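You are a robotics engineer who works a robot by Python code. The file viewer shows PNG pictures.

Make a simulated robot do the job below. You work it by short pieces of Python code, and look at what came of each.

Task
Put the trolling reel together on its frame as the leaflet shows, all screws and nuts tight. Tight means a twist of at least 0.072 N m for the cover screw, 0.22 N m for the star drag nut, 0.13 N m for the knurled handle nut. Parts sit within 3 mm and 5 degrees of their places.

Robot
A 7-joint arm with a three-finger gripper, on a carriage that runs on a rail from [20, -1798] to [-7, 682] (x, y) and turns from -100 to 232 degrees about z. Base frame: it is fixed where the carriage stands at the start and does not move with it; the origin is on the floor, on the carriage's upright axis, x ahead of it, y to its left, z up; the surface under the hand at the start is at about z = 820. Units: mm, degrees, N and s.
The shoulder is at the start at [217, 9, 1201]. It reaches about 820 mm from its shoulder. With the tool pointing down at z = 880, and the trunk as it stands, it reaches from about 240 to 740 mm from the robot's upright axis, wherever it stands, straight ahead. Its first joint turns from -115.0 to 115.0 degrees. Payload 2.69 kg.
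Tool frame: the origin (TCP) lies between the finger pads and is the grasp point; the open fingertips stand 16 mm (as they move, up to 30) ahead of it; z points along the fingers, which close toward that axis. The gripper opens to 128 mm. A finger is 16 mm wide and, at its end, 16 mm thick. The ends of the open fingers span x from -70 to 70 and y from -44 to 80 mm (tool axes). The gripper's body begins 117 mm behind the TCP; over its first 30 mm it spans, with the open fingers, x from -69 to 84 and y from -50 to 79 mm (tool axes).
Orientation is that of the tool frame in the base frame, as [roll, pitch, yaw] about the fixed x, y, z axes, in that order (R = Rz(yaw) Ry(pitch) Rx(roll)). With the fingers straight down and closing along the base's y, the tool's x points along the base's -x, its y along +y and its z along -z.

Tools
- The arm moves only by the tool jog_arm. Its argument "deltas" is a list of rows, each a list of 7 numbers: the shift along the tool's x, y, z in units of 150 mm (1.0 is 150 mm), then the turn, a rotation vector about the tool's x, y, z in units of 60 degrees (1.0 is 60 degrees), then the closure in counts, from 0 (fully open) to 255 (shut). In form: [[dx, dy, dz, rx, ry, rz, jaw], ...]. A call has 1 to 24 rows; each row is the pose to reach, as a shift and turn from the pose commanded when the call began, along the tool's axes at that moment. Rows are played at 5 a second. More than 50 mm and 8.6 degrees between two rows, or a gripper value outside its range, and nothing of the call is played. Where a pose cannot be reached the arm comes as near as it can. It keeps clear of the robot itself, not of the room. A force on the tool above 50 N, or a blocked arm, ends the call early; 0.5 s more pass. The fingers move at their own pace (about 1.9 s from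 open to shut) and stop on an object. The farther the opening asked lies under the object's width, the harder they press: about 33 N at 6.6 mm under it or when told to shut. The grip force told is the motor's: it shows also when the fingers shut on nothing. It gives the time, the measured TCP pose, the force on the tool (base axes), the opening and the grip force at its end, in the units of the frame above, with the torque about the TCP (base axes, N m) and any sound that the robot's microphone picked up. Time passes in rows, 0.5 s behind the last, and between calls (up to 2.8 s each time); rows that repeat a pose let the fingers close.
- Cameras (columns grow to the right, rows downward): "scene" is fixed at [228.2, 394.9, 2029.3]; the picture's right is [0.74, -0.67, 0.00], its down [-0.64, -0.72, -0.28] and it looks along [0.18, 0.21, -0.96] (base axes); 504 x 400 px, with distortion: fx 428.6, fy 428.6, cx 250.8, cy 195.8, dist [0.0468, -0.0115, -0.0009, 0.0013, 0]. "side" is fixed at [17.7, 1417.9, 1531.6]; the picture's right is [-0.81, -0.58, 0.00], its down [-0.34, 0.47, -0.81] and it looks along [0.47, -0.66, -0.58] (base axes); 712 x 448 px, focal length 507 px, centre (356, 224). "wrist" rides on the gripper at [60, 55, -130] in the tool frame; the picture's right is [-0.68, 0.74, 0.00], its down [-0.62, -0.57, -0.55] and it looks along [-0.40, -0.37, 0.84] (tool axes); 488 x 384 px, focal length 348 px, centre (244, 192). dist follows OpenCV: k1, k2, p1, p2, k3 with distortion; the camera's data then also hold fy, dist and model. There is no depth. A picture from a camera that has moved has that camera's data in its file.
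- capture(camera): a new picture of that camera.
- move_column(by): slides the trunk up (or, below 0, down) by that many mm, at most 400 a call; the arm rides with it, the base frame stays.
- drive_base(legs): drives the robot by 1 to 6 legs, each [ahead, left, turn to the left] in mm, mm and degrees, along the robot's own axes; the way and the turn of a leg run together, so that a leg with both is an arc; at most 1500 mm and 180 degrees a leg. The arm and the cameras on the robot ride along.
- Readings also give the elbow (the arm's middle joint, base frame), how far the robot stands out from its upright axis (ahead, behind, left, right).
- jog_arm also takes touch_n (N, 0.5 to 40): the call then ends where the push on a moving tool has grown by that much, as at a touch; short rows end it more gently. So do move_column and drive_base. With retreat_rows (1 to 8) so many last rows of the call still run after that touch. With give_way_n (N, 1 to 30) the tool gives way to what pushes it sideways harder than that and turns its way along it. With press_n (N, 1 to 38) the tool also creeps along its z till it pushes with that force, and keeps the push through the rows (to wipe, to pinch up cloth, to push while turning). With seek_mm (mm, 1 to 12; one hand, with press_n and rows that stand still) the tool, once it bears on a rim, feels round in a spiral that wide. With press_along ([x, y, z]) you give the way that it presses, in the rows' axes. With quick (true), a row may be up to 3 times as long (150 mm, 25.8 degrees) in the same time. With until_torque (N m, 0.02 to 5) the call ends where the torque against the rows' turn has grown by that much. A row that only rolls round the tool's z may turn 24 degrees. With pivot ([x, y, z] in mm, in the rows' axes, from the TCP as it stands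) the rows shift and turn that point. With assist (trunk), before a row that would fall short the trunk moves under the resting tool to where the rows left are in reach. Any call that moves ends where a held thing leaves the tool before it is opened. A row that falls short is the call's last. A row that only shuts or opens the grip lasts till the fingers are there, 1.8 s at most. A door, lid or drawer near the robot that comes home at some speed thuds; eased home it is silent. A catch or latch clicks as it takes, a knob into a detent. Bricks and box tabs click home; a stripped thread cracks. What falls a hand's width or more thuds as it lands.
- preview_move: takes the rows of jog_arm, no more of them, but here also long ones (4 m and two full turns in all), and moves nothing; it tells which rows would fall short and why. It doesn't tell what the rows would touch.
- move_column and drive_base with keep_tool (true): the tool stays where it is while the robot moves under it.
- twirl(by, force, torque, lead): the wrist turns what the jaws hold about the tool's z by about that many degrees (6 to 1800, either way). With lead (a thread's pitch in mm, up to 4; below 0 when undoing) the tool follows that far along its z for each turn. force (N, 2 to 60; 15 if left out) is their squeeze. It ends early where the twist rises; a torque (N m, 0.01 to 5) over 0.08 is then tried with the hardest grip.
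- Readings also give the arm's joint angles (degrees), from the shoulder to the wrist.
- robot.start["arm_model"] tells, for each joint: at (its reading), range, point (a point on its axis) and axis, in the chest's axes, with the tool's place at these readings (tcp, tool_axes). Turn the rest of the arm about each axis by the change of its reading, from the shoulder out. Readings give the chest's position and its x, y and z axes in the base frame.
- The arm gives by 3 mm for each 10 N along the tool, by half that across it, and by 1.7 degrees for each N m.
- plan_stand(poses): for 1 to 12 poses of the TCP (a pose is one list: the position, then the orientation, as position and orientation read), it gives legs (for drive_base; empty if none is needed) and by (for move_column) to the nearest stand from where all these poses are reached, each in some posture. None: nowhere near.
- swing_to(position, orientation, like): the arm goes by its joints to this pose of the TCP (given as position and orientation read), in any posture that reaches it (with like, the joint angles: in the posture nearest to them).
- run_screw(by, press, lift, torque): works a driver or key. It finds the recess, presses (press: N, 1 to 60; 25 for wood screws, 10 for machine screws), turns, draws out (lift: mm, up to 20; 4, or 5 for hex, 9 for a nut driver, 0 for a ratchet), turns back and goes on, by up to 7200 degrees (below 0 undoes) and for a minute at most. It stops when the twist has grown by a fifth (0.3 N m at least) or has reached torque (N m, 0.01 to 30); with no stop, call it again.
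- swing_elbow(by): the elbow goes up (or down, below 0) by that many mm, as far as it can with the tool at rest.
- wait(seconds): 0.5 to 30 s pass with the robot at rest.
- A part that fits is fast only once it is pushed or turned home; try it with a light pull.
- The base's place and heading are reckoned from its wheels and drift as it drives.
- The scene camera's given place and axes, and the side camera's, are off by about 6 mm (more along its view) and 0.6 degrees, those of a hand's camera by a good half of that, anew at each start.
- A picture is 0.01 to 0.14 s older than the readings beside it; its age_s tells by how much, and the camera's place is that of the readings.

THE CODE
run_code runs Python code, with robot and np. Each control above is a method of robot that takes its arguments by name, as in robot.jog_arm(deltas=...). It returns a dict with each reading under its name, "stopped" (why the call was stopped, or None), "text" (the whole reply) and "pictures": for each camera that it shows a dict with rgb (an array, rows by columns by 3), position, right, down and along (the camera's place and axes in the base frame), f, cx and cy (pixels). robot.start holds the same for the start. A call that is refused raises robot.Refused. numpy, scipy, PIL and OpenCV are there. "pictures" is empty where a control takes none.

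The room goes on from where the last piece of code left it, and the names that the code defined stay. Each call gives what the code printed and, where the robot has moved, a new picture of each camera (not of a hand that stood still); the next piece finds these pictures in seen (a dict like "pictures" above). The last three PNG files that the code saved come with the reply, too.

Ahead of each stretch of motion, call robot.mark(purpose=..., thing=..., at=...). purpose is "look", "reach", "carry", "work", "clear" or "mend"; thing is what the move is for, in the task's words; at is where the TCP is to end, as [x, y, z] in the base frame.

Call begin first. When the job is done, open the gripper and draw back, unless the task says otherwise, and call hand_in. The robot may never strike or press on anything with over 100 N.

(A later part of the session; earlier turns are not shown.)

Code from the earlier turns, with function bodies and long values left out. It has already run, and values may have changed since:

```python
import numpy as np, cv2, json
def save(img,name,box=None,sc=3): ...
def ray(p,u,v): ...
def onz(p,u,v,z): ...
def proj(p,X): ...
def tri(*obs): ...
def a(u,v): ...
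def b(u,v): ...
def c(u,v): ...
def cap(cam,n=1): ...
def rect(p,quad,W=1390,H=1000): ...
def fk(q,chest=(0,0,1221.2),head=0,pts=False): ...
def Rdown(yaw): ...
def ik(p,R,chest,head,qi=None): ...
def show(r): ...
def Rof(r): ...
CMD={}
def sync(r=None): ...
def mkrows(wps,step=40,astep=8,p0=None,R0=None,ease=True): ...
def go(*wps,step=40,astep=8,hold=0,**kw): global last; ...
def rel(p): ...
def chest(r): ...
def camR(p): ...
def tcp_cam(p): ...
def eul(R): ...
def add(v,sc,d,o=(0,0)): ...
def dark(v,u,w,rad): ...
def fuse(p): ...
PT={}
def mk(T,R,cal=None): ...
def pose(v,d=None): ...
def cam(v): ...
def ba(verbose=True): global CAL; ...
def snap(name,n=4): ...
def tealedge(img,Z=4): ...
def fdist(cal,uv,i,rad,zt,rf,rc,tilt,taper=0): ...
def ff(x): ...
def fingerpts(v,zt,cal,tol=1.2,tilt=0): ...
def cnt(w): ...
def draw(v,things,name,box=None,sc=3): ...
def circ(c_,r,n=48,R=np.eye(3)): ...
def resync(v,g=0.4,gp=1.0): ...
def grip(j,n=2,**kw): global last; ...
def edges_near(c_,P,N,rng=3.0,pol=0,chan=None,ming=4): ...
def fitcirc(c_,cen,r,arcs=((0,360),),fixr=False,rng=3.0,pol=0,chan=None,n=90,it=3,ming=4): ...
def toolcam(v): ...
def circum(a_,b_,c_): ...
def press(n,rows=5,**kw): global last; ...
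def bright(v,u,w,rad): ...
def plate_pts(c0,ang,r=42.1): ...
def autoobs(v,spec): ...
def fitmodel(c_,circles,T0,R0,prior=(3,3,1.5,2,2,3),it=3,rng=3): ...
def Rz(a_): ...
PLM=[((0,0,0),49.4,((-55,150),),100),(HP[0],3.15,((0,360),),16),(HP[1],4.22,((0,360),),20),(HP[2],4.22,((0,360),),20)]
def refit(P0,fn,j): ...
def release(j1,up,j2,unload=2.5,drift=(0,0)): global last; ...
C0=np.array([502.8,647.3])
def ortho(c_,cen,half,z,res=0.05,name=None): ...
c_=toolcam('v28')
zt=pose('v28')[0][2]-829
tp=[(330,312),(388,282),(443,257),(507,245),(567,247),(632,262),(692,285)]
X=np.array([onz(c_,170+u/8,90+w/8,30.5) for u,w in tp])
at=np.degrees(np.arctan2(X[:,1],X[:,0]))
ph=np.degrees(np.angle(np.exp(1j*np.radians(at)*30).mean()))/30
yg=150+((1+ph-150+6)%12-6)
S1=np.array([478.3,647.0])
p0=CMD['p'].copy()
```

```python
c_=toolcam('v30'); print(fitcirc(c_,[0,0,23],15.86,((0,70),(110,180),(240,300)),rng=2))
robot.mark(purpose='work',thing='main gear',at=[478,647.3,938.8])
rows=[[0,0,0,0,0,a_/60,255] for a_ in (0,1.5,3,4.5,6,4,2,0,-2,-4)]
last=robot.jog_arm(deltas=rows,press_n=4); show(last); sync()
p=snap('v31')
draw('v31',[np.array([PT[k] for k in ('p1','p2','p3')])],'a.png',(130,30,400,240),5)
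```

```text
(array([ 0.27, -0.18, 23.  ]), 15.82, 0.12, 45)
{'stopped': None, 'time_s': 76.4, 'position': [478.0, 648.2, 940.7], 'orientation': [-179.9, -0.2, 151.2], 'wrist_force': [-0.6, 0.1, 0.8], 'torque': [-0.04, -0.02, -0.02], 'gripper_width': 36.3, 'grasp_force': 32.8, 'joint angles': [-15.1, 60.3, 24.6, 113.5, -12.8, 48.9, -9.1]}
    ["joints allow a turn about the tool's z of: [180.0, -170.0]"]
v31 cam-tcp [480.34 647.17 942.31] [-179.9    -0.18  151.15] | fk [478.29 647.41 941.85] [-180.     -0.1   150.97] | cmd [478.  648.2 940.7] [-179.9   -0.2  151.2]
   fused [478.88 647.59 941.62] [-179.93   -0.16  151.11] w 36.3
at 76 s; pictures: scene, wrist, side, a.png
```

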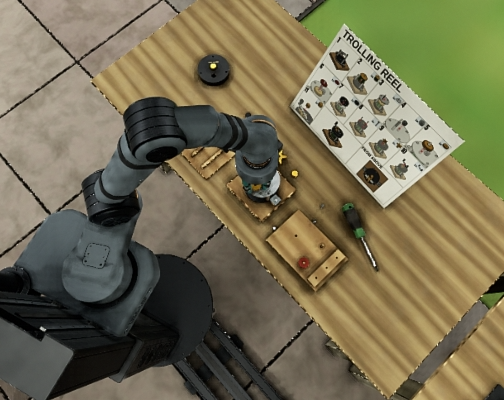

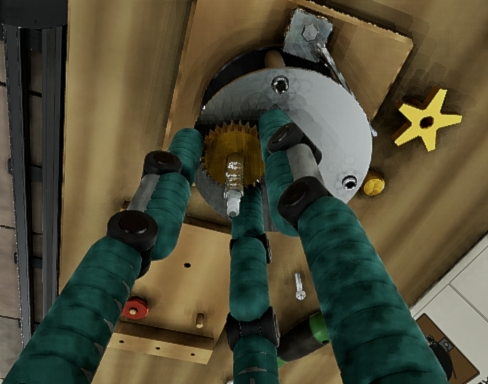

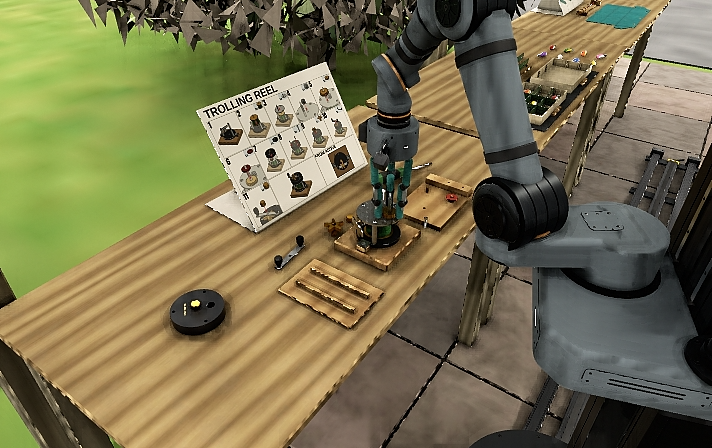

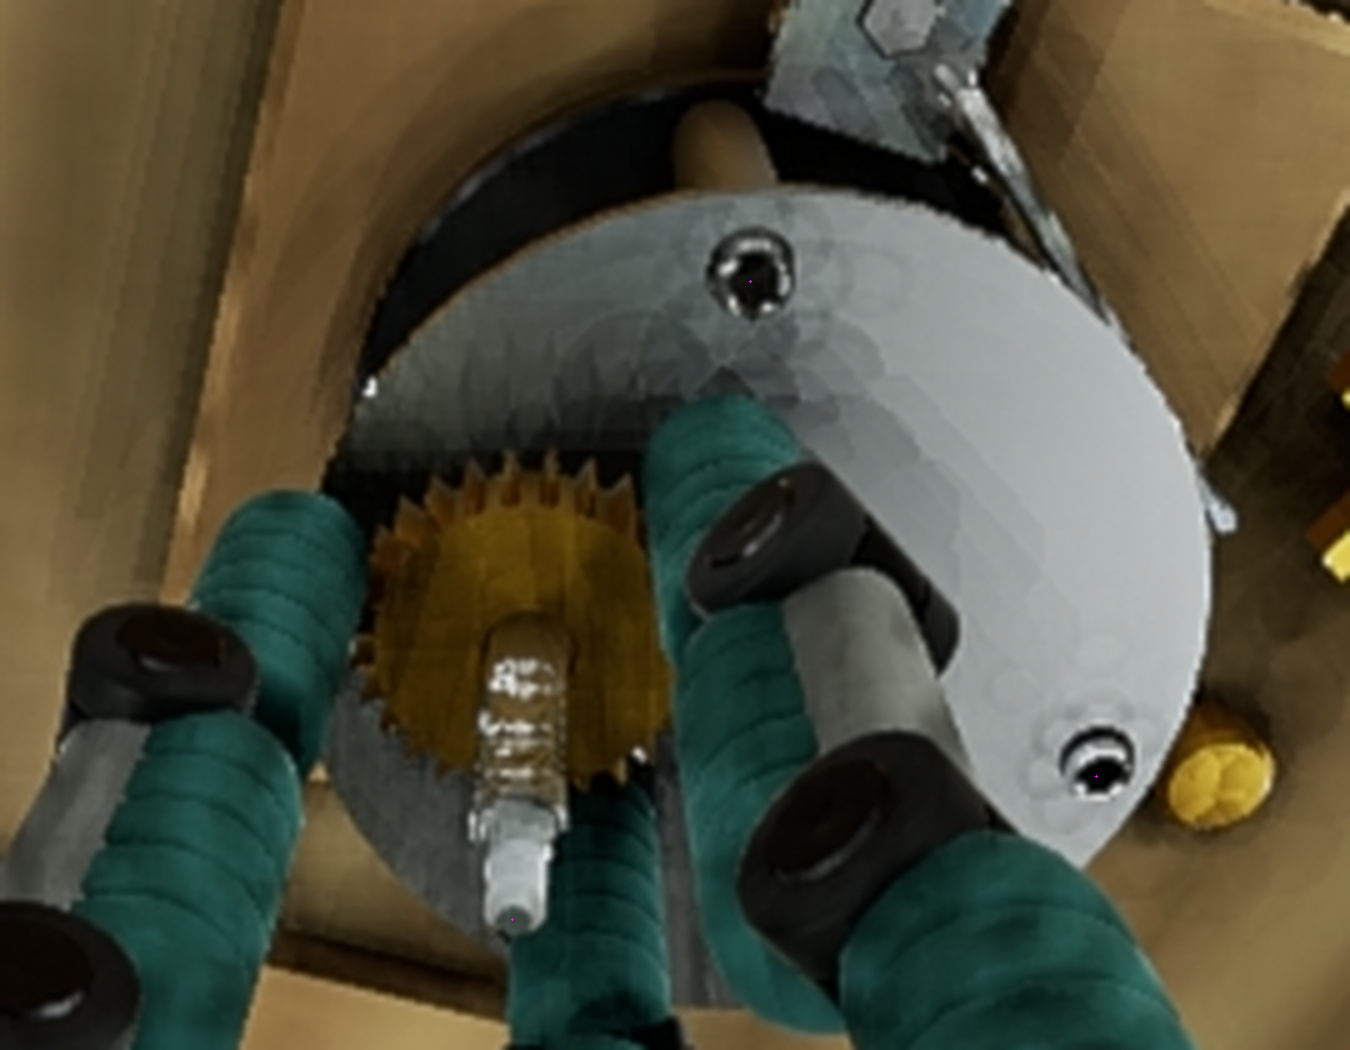

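```python
press(7,6)
p=snap('v32')
c_=toolcam('v32'); print(fitcirc(c_,[0,0,23],15.86,((0,70),(110,180),(240,300)),rng=2))
T,R=fitmodel(cam('v32'),[((0,0,0),49.4,((-20,160),),100)]+PLM[2:],np.array([*C0,907.3]),Rz(0.5),rng=3); print(T,eul(R))
```

```text
{'stopped': None, 'time_s': 77.9, 'position': [477.5, 646.6, 938.2], 'orientation': [179.7, -0.2, 151.0], 'wrist_force': [-0.5, 0.0, 5.8], 'torque': [0.1, -0.06, 0.0], 'gripper_width': 36.3, 'grasp_force': 32.5, 'joint angles': [-15.2, 60.5, 25.1, 113.8, -12.2, 48.0, -9.2]}
    ['mean force: [-0.36, -0.07, 4.65]', "joints allow a turn about the tool's z of: [180.0, -180.0]"]
v32 cam-tcp [479.   647.89 938.49] [179.88   0.   151.11] | fk [477.71 648.32 937.9 ] [179.78  -0.15 150.97] | cmd [477.5 646.6 938.2] [179.7  -0.2 151. ]
   fused [478.07 647.6  938.2 ] [179.79  -0.12 151.03] w 36.3
(array([ 0.4 , -0.14, 23.  ]), 15.85, 0.12, 46)
  fit [-0.57  1.25  0.46 -0.15 -0.15  0.14] sd [0.24 0.16 0.84 0.63 0.66 0.15] med 0.24
[502.23494804 648.55226991 907.75731128] [-0.15 -0.15  0.64]
at 78 s; pictures: scene, wrist, side
```

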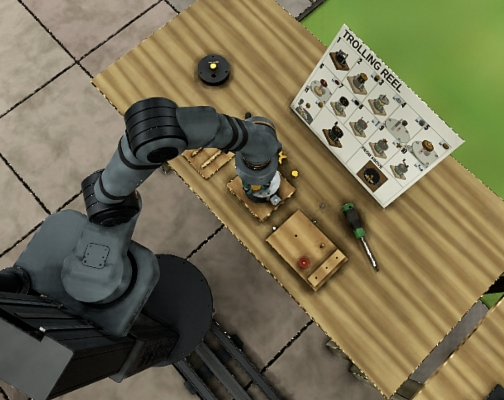

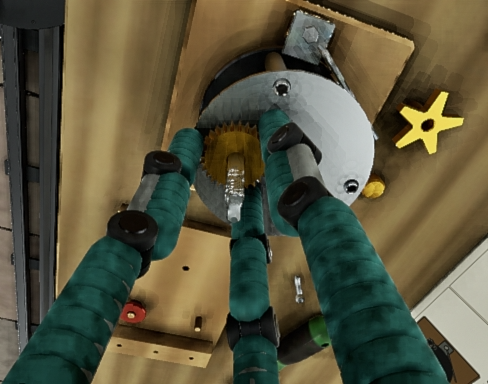

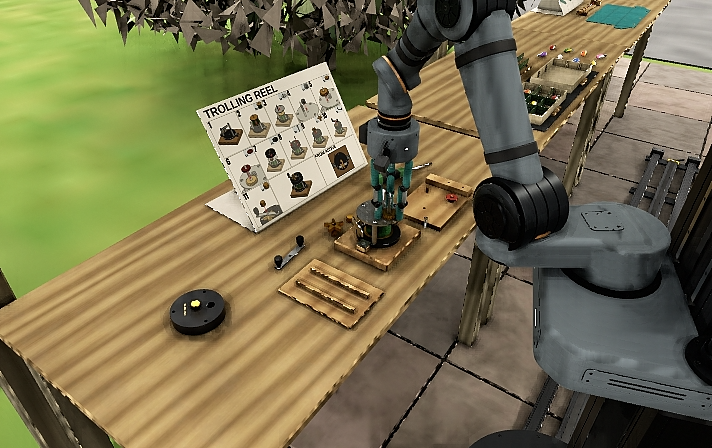

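```python
robot.mark(purpose='clear',thing='main gear',at=[478,647.3,1002])
release(168,66,172,unload=2)
p=snap('v33'); CMD['p']=p['F'][0].copy()
draw('v33',[np.array([PT[k] for k in ('p1','p2','p3')])],'a.png',(160,20,380,220),6)
# washer from earlier views
for v in ('v3','v7','v29','v30'):
    print(v,[fitcirc(cam(v),[440.4,409.5,z],13,((0,360),),rng=3,chan=(1,-1,0))[:2] for z in (840,843)])
robot.mark(purpose='reach',thing='drag washer',at=[440.4,409.5,867])
go(([470,600,1000],150,175),([442,420,915],150,180),([440.4,409.5,893],150,180))
p=snap('v34')
draw('v34',[circ([440.4,409.5,842],13,24),PT['wpeg']],'b.png',(170,70,310,210),8)
```

```text
{'stopped': None, 'time_s': 80.0, 'position': [479.2, 647.8, 1001.0], 'orientation': [179.7, 0.1, 150.8], 'wrist_force': [0.3, 0.3, -0.5], 'torque': [-0.02, 0.05, 0.02], 'gripper_width': 41.9, 'grasp_force': 0.0, 'joint angles': [-12.3, 56.8, 16.7, 109.2, -16.8, 63.2, -12.8]}
    ["joints allow a turn about the tool's z of: [190.0, -170.0]"]
v33 cam-tcp [ 480.35  647.68 1002.42] [179.75   0.06 150.88] | fk [ 478.78  648.48 1002.03] [179.75   0.12 150.91] | cmd [ 479.2  647.8 1001. ] [179.7   0.1 150.8]
   fused [ 479.44  647.99 1001.82] [179.73   0.09 150.86] w 41.9
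v3 [(array([439.9 , 407.31, 840.  ]), 14.43), (array([440.89, 408.91, 843.  ]), 14.27)]
v7 [(array([440.62, 407.58, 840.  ]), 14.87), (array([440.45, 409.77, 843.  ]), 14.73)]
v29 [(array([440.32, 406.95, 840.  ]), 14.58), (array([440.51, 410.25, 843.  ]), 14.43)]
v30 [(array([439.89, 405.21, 840.  ]), 14.6), (array([440.14, 409.27, 843.  ]), 14.44)]
{'stopped': None, 'time_s': 82.2, 'position': [441.0, 409.4, 895.1], 'orientation': [-179.8, -0.3, 150.2], 'wrist_force': [0.2, -0.4, 0.1], 'torque': [0.03, 0.04, 0.01], 'gripper_width': 37.5, 'grasp_force': 0.0, 'joint angles': [12.6, 59.9, 39.3, 99.2, -13.2, 48.6, -35.2]}
    ["joints allow a turn about the tool's z of: [210.0, -150.0]"]
v34 cam-tcp [440.87 408.67 893.67] [-179.82   -0.3   150.3 ] | fk [439.45 409.91 894.1 ] [-179.8    -0.35  150.22] | cmd [440.4 409.5 893. ] [180.   0. 150.]
   fused [440.44 409.33 894.29] [-179.81   -0.32  150.24] w 37.5
at 82 s; pictures: scene, wrist, side, a.png, b.png
```

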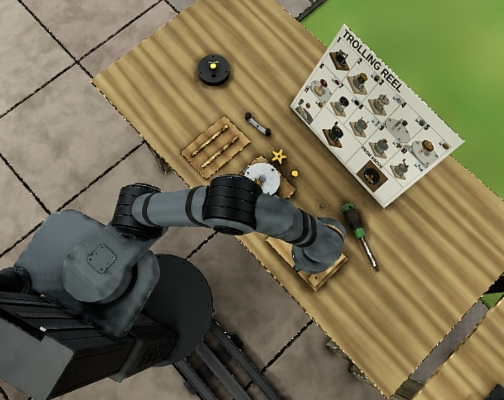

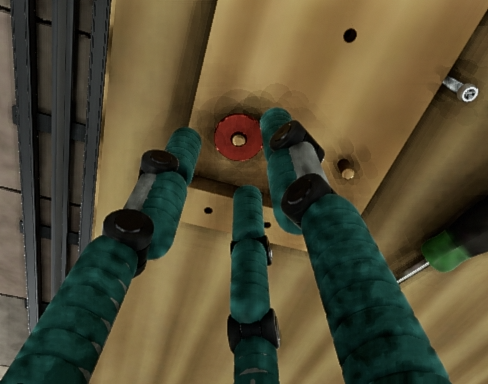

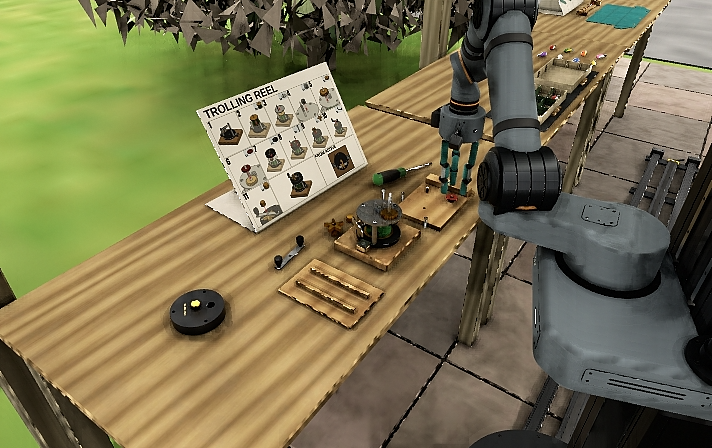

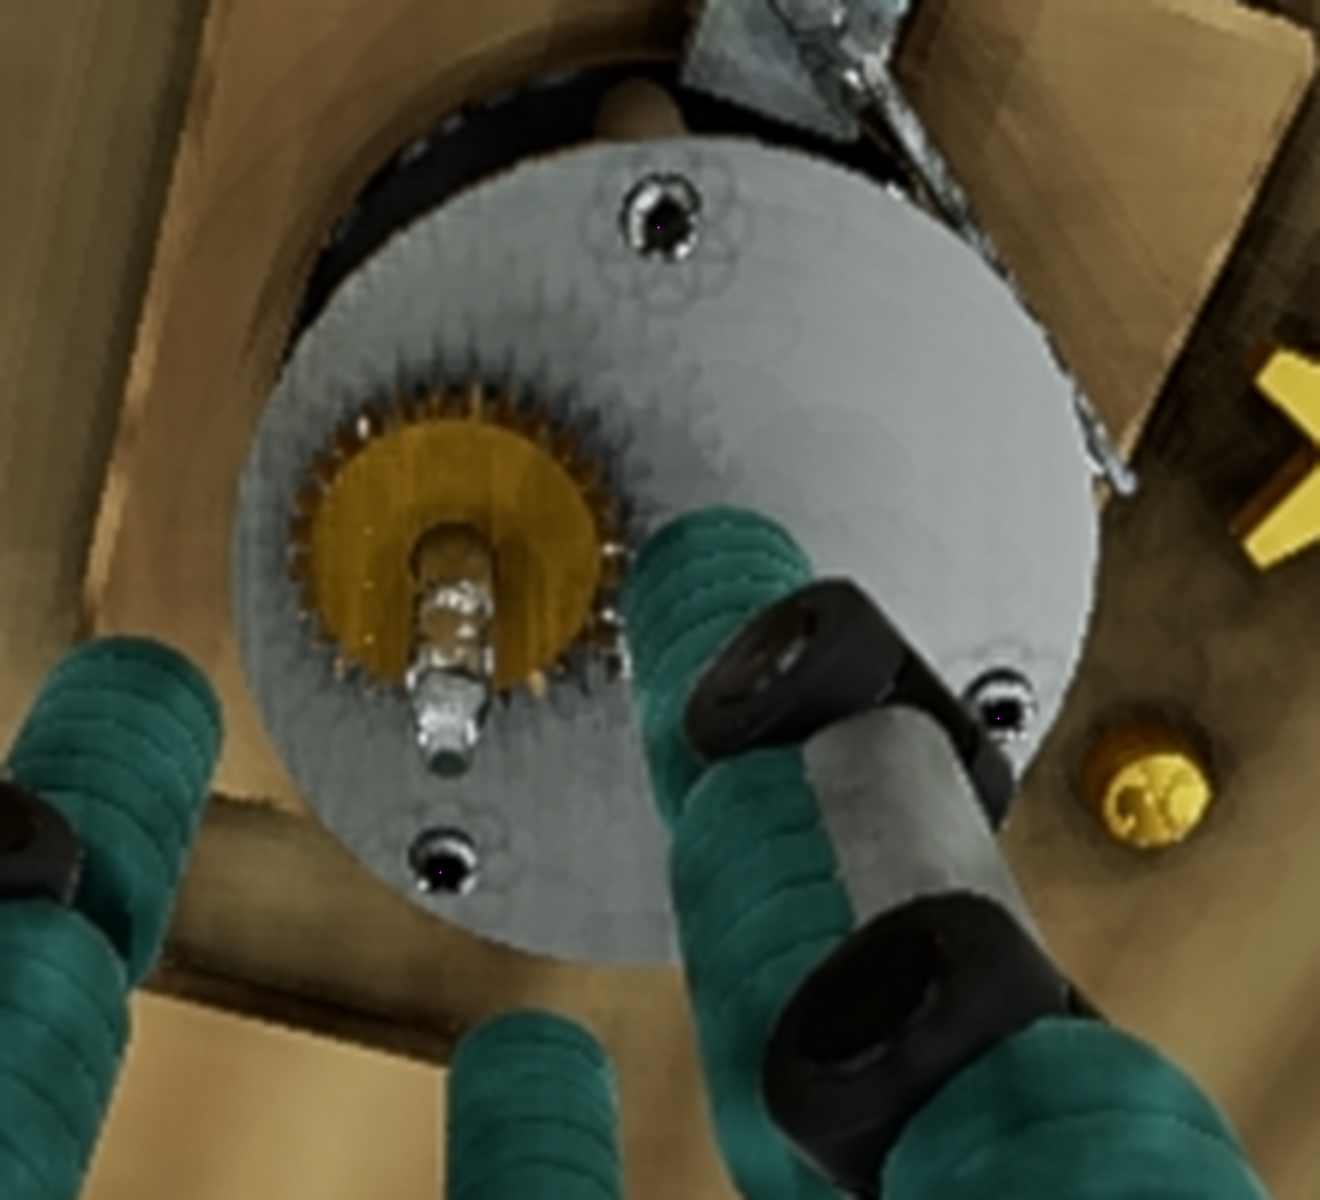

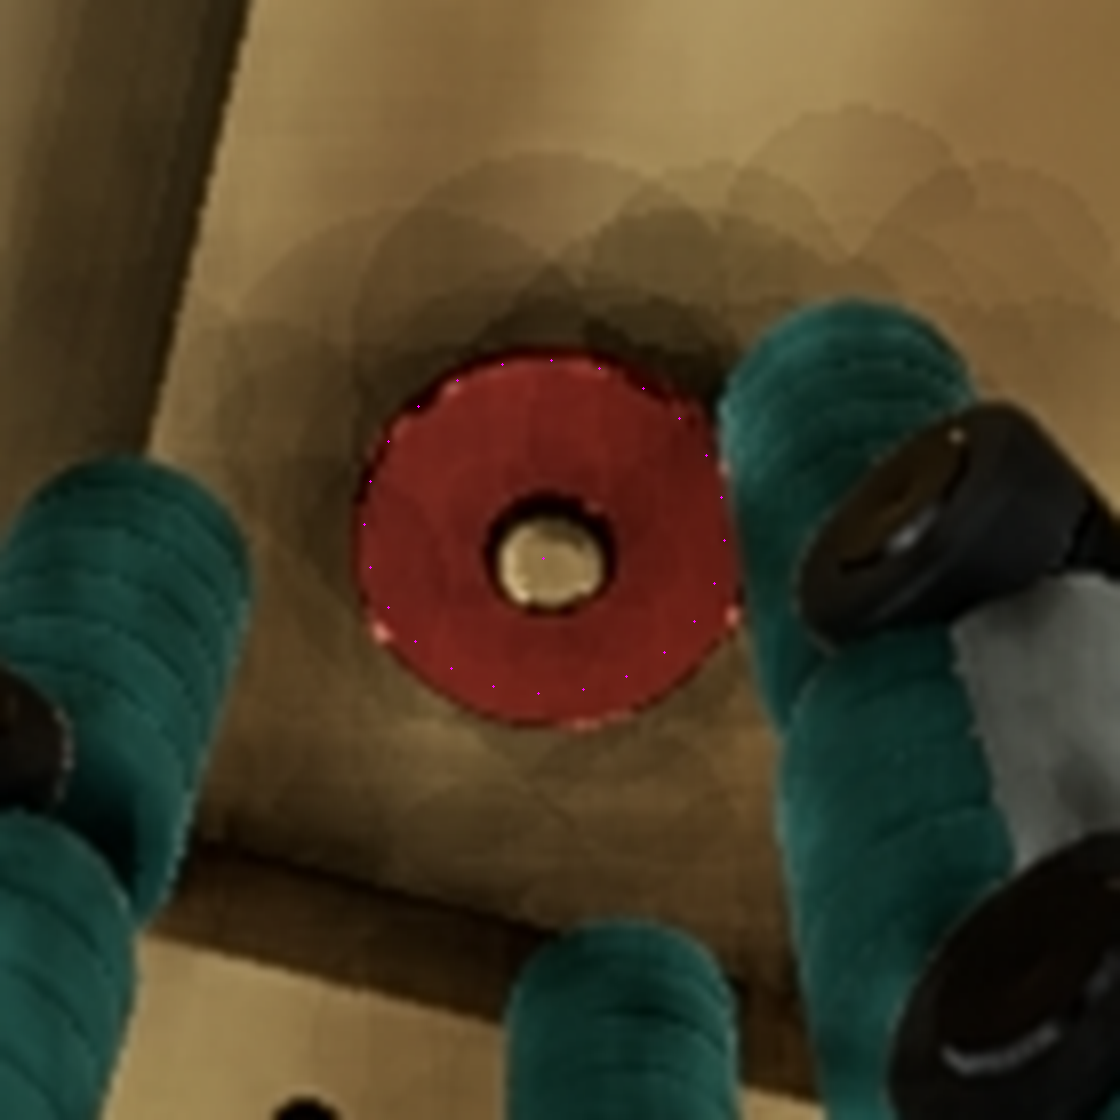

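```python
print([fitcirc(cam('v34'),[440.6,409.3,z],14,((70,420),),rng=3,chan=(1,-1,0))[:2] for z in (843,844)])
go(([440.7,409.2,868],150,184),step=8)
p=snap('v35')
grip(255,2)
p=snap('v36'); c_=toolcam('v36')
print([fitcirc(c_,[0,0,z],14,((0,70),(110,180),(240,300)),rng=2,chan=(1,-1,0)) for z in (23,24,25)])
draw(c_,[circ([0,0,24],14,32)],'a.png',(170,90,310,220),8)
```

```text
[(array([441.17, 409.06, 843.  ]), 14.42), (array([441.05, 409.5 , 844.  ]), 14.34)]
{'stopped': None, 'time_s': 84.2, 'position': [440.0, 410.4, 869.8], 'orientation': [-179.8, -0.5, 150.2], 'wrist_force': [0.1, -0.6, -0.5], 'torque': [-0.01, -0.04, 0.0], 'gripper_width': 35.4, 'grasp_force': 0.0, 'joint angles': [12.2, 60.5, 42.9, 99.3, -12.1, 44.4, -34.0]}
    ["joints allow a turn about the tool's z of: [210.0, -150.0]"]
v35 cam-tcp [439.73 408.31 870.06] [-179.82   -0.4   150.34] | fk [438.79 408.95 869.24] [-179.83   -0.5   150.1 ] | cmd [440.7 409.2 868. ] [180.   0. 150.]
   fused [439.5  409.22 869.7 ] [-179.82   -0.47  150.21] w 35.4
{'stopped': None, 'time_s': 85.1, 'position': [440.0, 410.4, 869.7], 'orientation': [-179.8, -0.5, 150.2], 'wrist_force': [-0.5, -0.2, -0.4], 'torque': [0.0, 0.0, -0.01], 'gripper_width': 29.5, 'grasp_force': 33.0, 'joint angles': [12.1, 60.5, 42.9, 99.3, -12.1, 44.3, -34.0]}
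    ['mean force: [0.08, 0.08, 0.1]', "joints allow a turn about the tool's z of: [210.0, -150.0]"]
v36 cam-tcp [439.73 408.3  869.96] [-179.82   -0.4   150.33] | fk [439.48 409.25 869.24] [-179.78   -0.42  150.25] | cmd [440.7 409.2 868. ] [180.   0. 150.]
   fused [439.74 409.32 869.63] [-179.8    -0.44  150.26] w 29.5
[(array([ 0.53,  0.27, 23.  ]), 14.1, 0.04, 10), (array([ 0.57,  0.79, 24.  ]), 13.64, 0.07, 22), (array([ 0.19,  0.41, 25.  ]), 13.73, 0.08, 22)]
at 85 s; pictures: scene, wrist, side, a.png
```

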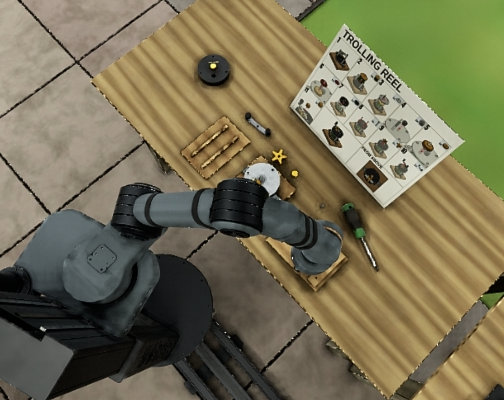

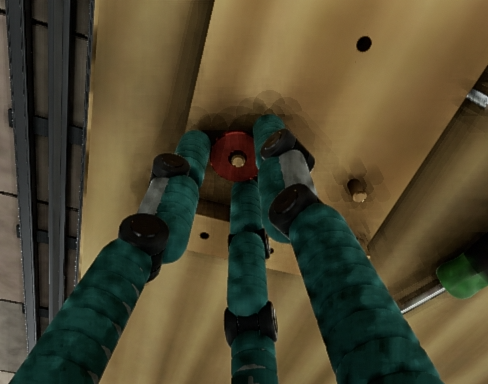

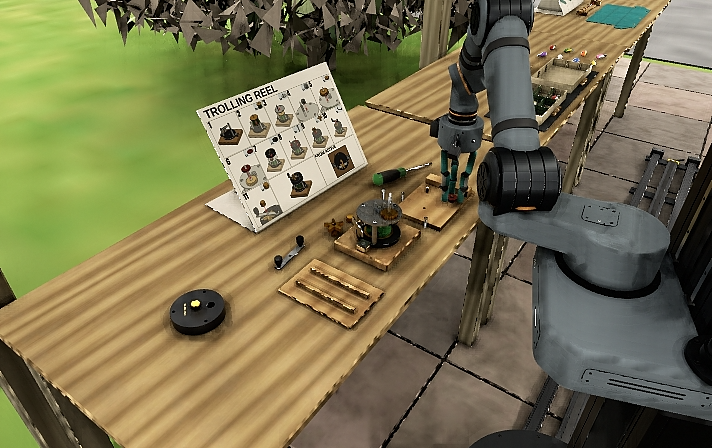

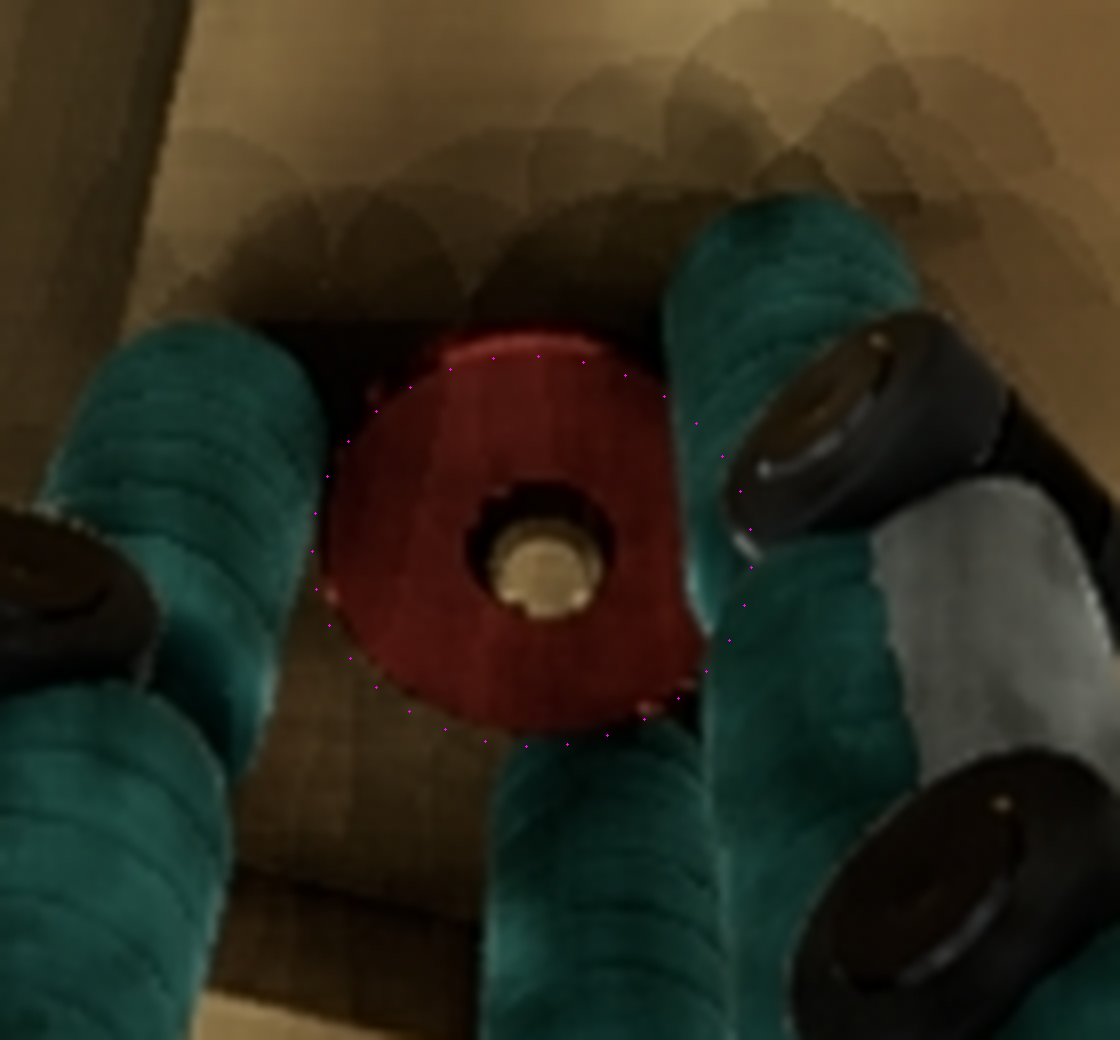

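```python
robot.mark(purpose='carry',thing='drag washer',at=[478.3,647.1,945])
CMD['p']=CMD['p']+0.7*(pose('v36')[0]-CMD['p']); S1=np.array([478.2,647.2])
p0=CMD['p'].copy()
go((p0+[0,0,22],150),([450,470,960],150),([476,635,1010],150),([*S1,1007],150),step=32)
go(([*S1,998],150),step=4)
p=snap('v37'); c_=toolcam('v37')
print([fitcirc(c_,[0,0,z],14,((0,70),(110,180),(240,300)),rng=2,chan=(1,-1,0)) for z in (25.5,)])
draw('v37',[np.array([PT[k] for k in ('p1','p2','p3')]),np.array([[*S1,z] for z in range(907,965,4)])],'a.png',(160,20,380,220),6)
```

```text
{'stopped': None, 'time_s': 87.7, 'position': [477.2, 646.7, 1006.8], 'orientation': [-179.7, -0.1, 150.2], 'wrist_force': [-0.4, 0.9, -0.1], 'torque': [0.02, 0.03, 0.01], 'gripper_width': 29.5, 'grasp_force': 32.7, 'joint angles': [-9.9, 53.6, 15.7, 109.7, -17.9, 64.3, -11.3]}
    ["joints allow a turn about the tool's z of: [190.0, -170.0]"]
{'stopped': None, 'time_s': 88.8, 'position': [477.3, 645.6, 995.9], 'orientation': [-179.7, -0.3, 150.2], 'wrist_force': [-0.1, 0.1, -0.3], 'torque': [0.01, 0.02, 0.01], 'gripper_width': 29.5, 'grasp_force': 32.5, 'joint angles': [-10.2, 54.1, 16.7, 110.8, -17.0, 61.9, -10.6]}
    ["joints allow a turn about the tool's z of: [190.0, -170.0]"]
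v37 cam-tcp [479.05 646.6  997.45] [-179.63   -0.3   150.29] | fk [477.01 646.89 996.33] [-179.72   -0.36  150.08] | cmd [478.2 647.2 998. ] [180.   0. 150.]
   fused [477.79 646.36 996.56] [-179.68   -0.32  150.19] w 29.5
[(array([ 0.42,  0.89, 25.5 ]), 14.26, 0.15, 35)]
at 89 s; pictures: scene, wrist, side, a.png
```

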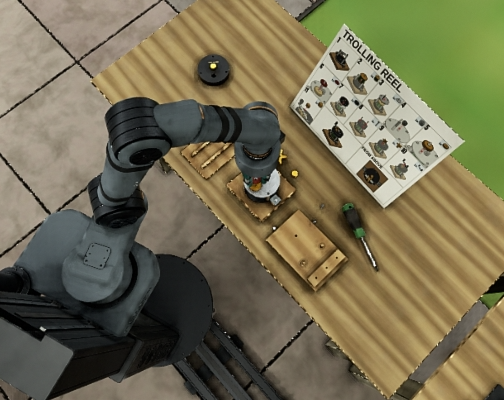

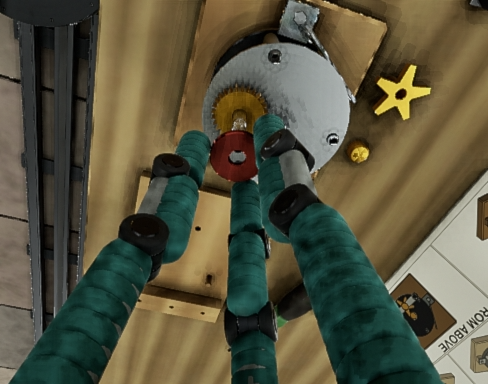

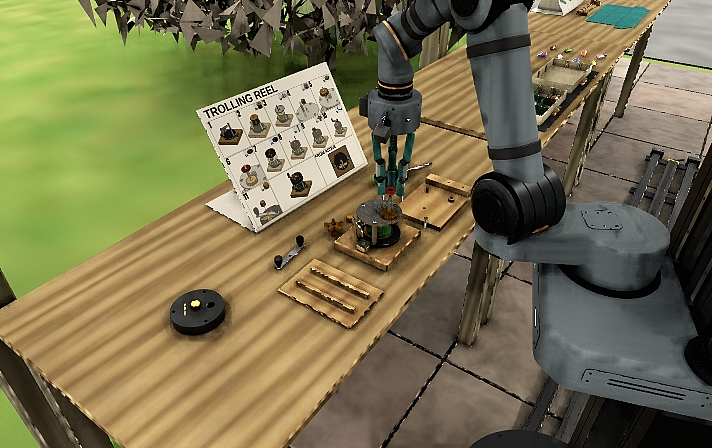

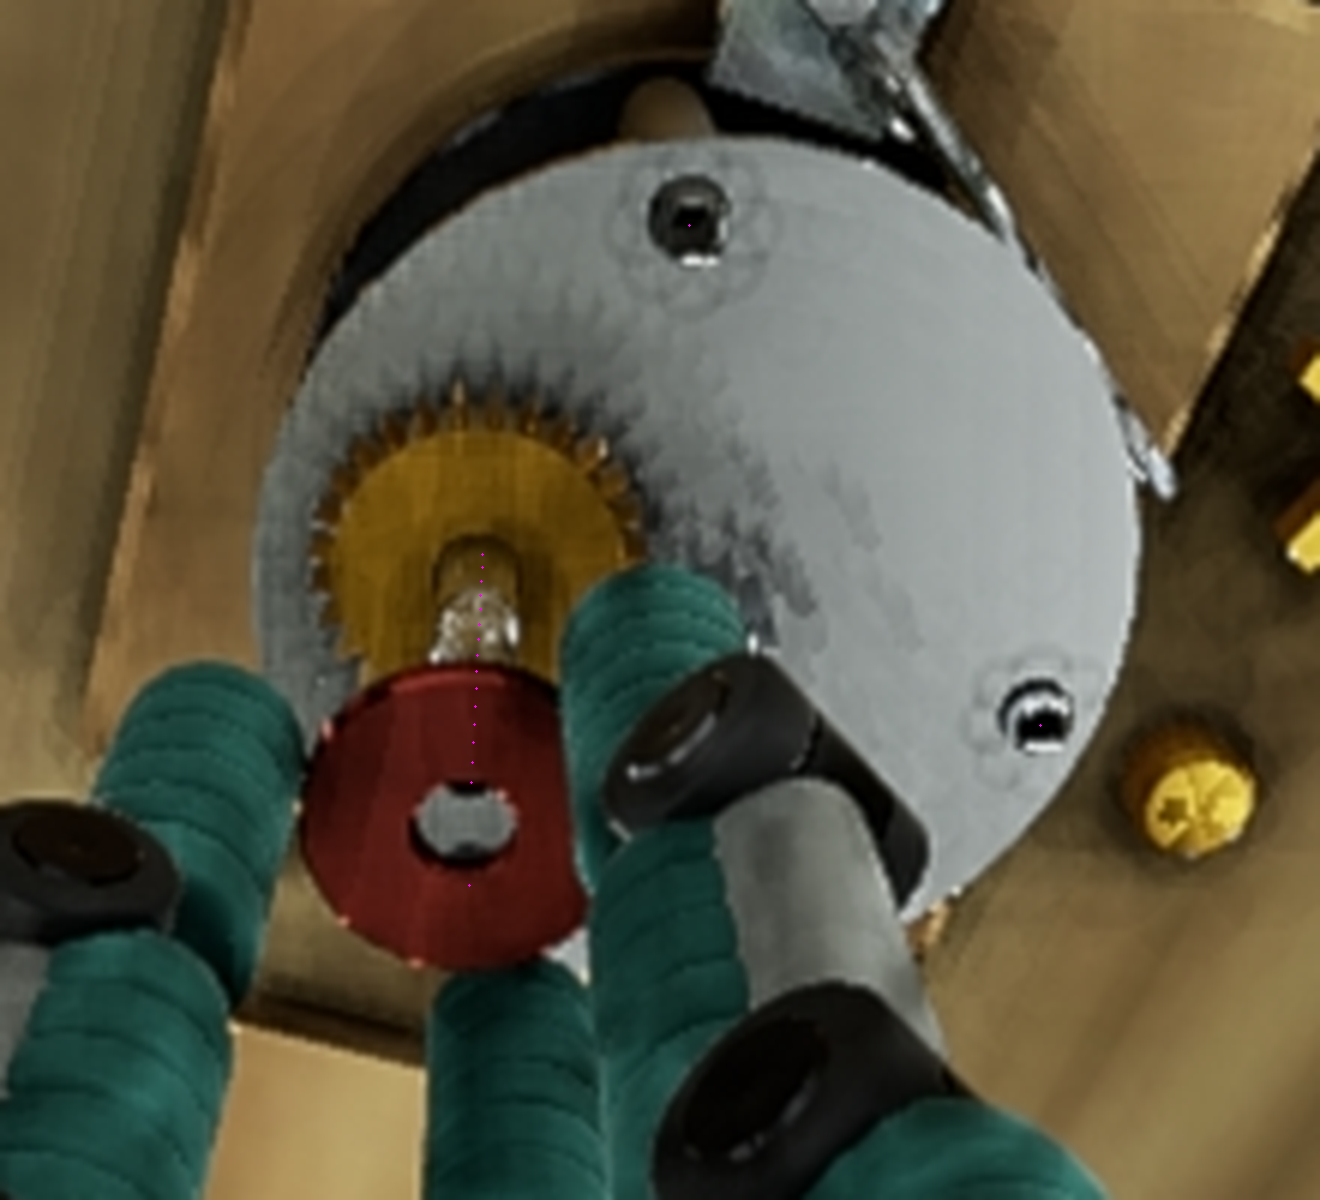

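```python
p0=CMD['p'].copy()
go((p0+[0,0.5,-4],150),(p0+[0,0.5,-56],150),step=4,touch_n=3)
p=snap('v38')
draw('v38',[np.array([PT[k] for k in ('p1','p2','p3')]),circ([*S1,917.7],14,32)],'a.png',(160,60,330,230),7)
```

```text
{'stopped': "stopped in row 7: the force on the tool changed by as much as was asked; the commanded pose now lies on the row's line, as far along as the tool got", 'time_s': 90.6, 'position': [476.9, 648.4, 980.5], 'orientation': [-179.7, -0.2, 150.3], 'wrist_force': [-0.2, -0.6, -0.3], 'torque': [0.0, 0.0, 0.01], 'gripper_width': 29.5, 'grasp_force': 32.7, 'joint angles': [-11.0, 54.9, 18.5, 112.5, -15.7, 57.6, -9.3]}
    ["joints allow a turn about the tool's z of: [190.0, -180.0]", "stopped in row 7: the force on the tool changed by as much as was asked; the commanded pose now lies on the row's line, as far along as the tool got"]
v38 cam-tcp [478.23 646.68 979.74] [-179.65   -0.19  150.18] | fk [477.18 648.14 980.17] [-179.72   -0.28  150.13] | cmd [476.9 648.4 980.5] [-179.7   -0.2  150.3]
   fused [477.44 647.74 980.14] [-179.69   -0.22  150.2 ] w 29.5
at 91 s; pictures: scene, wrist, side, a.png
```

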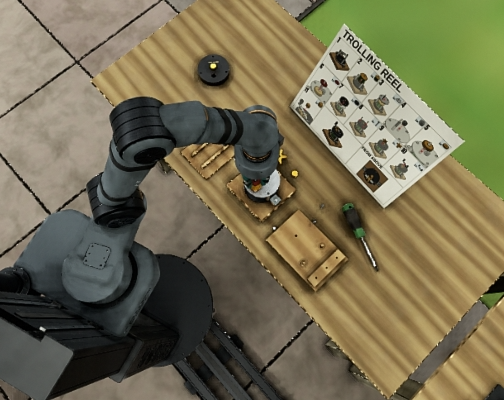

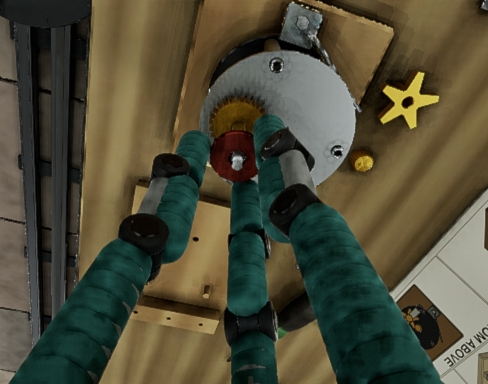

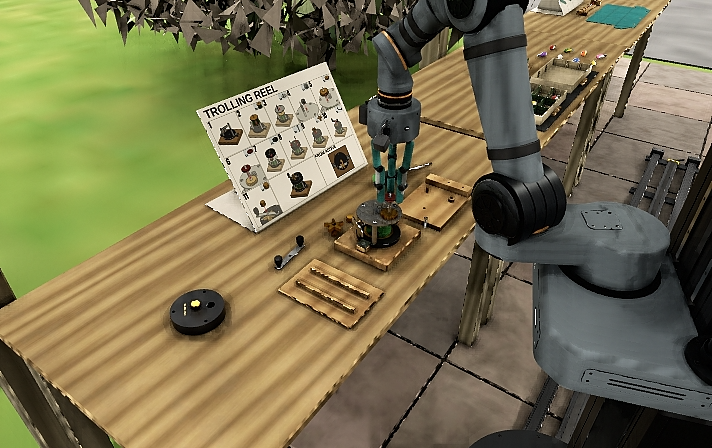

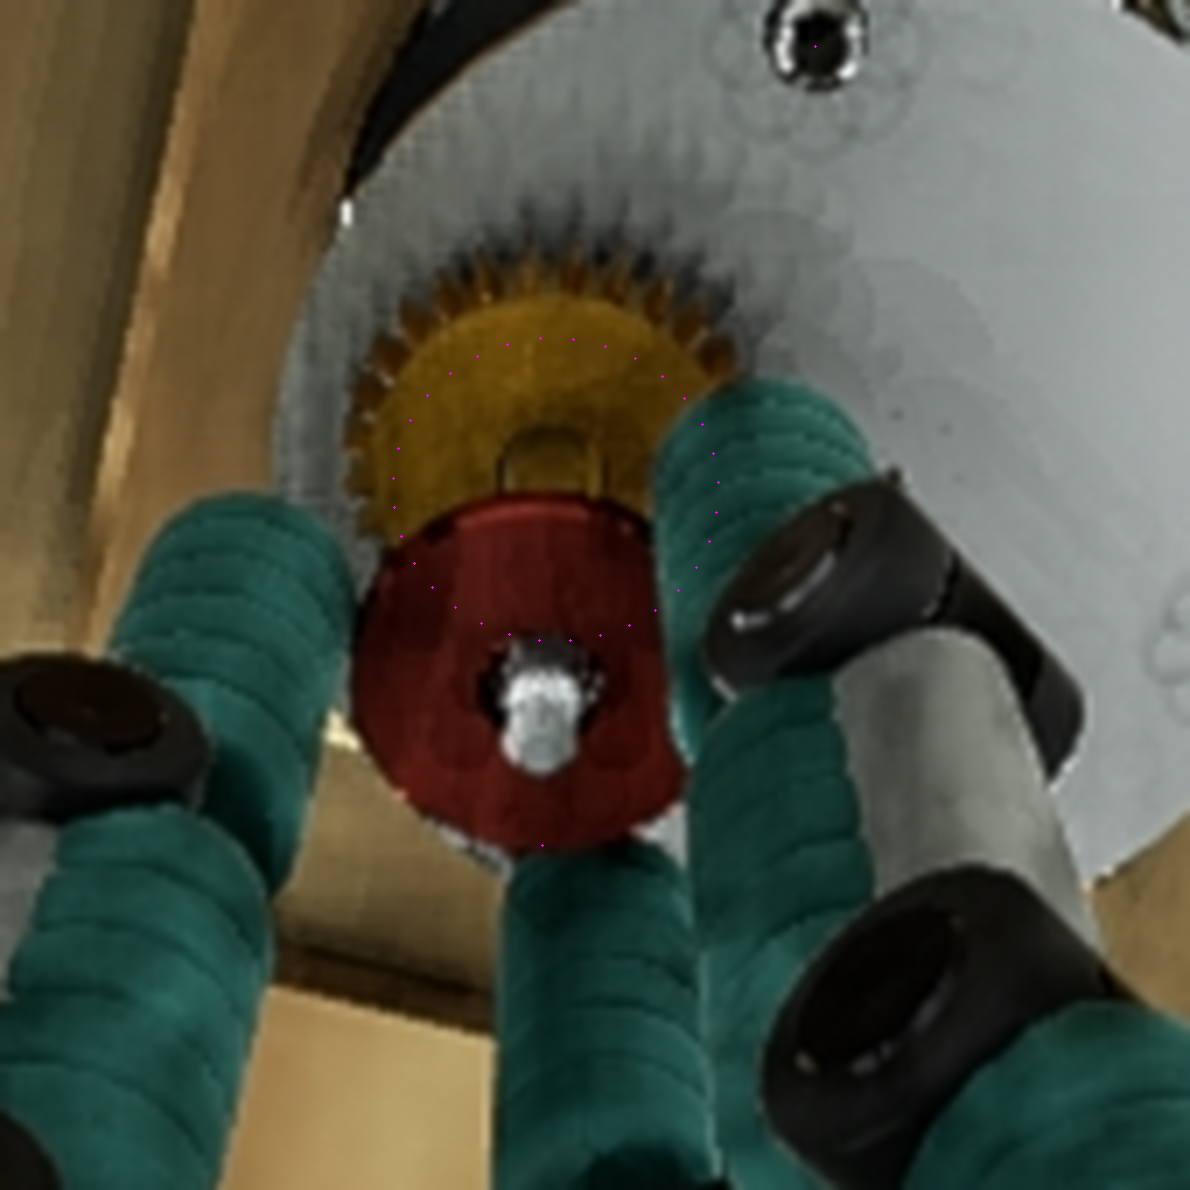

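```python
c_=toolcam('v38'); Th,Rh=pose('v38')
tip=onz(c_,160+541/7,60+748/7,Th[2]-964); hole=fitcirc(c_,[0,0,25.5],14,((130,180),(240,300),(-10,20)),fixr=True,rng=2,chan=(1,-1,0)); print(tip,hole)
g=fitcirc(cam('v38'),[*S1,915.2],15.86,((40,200),),fixr=True,rng=2); print(g)
d=(g[0]-(Th+Rh@hole[0]))[:2]; print(d, Rh@(tip-hole[0]))
```

```text
[-0.06594261  0.65810249 16.13594894] (array([-0.18,  0.68, 25.5 ]), 14.0, 0.11, 24)
(array([477.66, 647.98, 915.2 ]), 15.86, 0.09, 39)
[-0.11398553 -0.18825531] [-0.05283391  0.06334487  9.36440798]
at 91 s; pictures: none, as the robot has not moved
```

```python
p0=CMD['p'].copy()
go((p0+[0,0,-39],CMD['R']),step=3,touch_n=4.5)
p=snap('v39')
draw('v39',[np.array([PT[k] for k in ('p1','p2','p3')]),circ([*S1,917.7],14,32)],'a.png',(160,60,330,230),7)
```

```text
{'stopped': "stopped in row 14: the force on the tool changed by as much as was asked; the commanded pose now lies on the row's line, as far along as the tool got", 'time_s': 94.0, 'position': [477.0, 647.0, 945.2], 'orientation': [-179.7, -0.3, 150.2], 'wrist_force': [-1.2, -0.6, 2.3], 'torque': [-0.01, -0.02, -0.01], 'gripper_width': 29.5, 'grasp_force': 32.6, 'joint angles': [-12.1, 56.4, 23.1, 115.2, -13.2, 48.9, -7.1]}
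    ["joints allow a turn about the tool's z of: [180.0, -180.0]", "stopped in row 14: the force on the tool changed by as much as was asked; the commanded pose now lies on the row's line, as far along as the tool got"]
v39 cam-tcp [477.97 647.82 946.48] [-179.69   -0.31  150.26] | fk [476.89 647.51 945.  ] [-179.71   -0.27  150.17] | cmd [477.  647.  945.2] [-179.7   -0.3  150.2]
   fused [477.29 647.44 945.56] [-179.7    -0.29  150.21] w 29.5
at 94 s; pictures: scene, wrist, side, a.png
```

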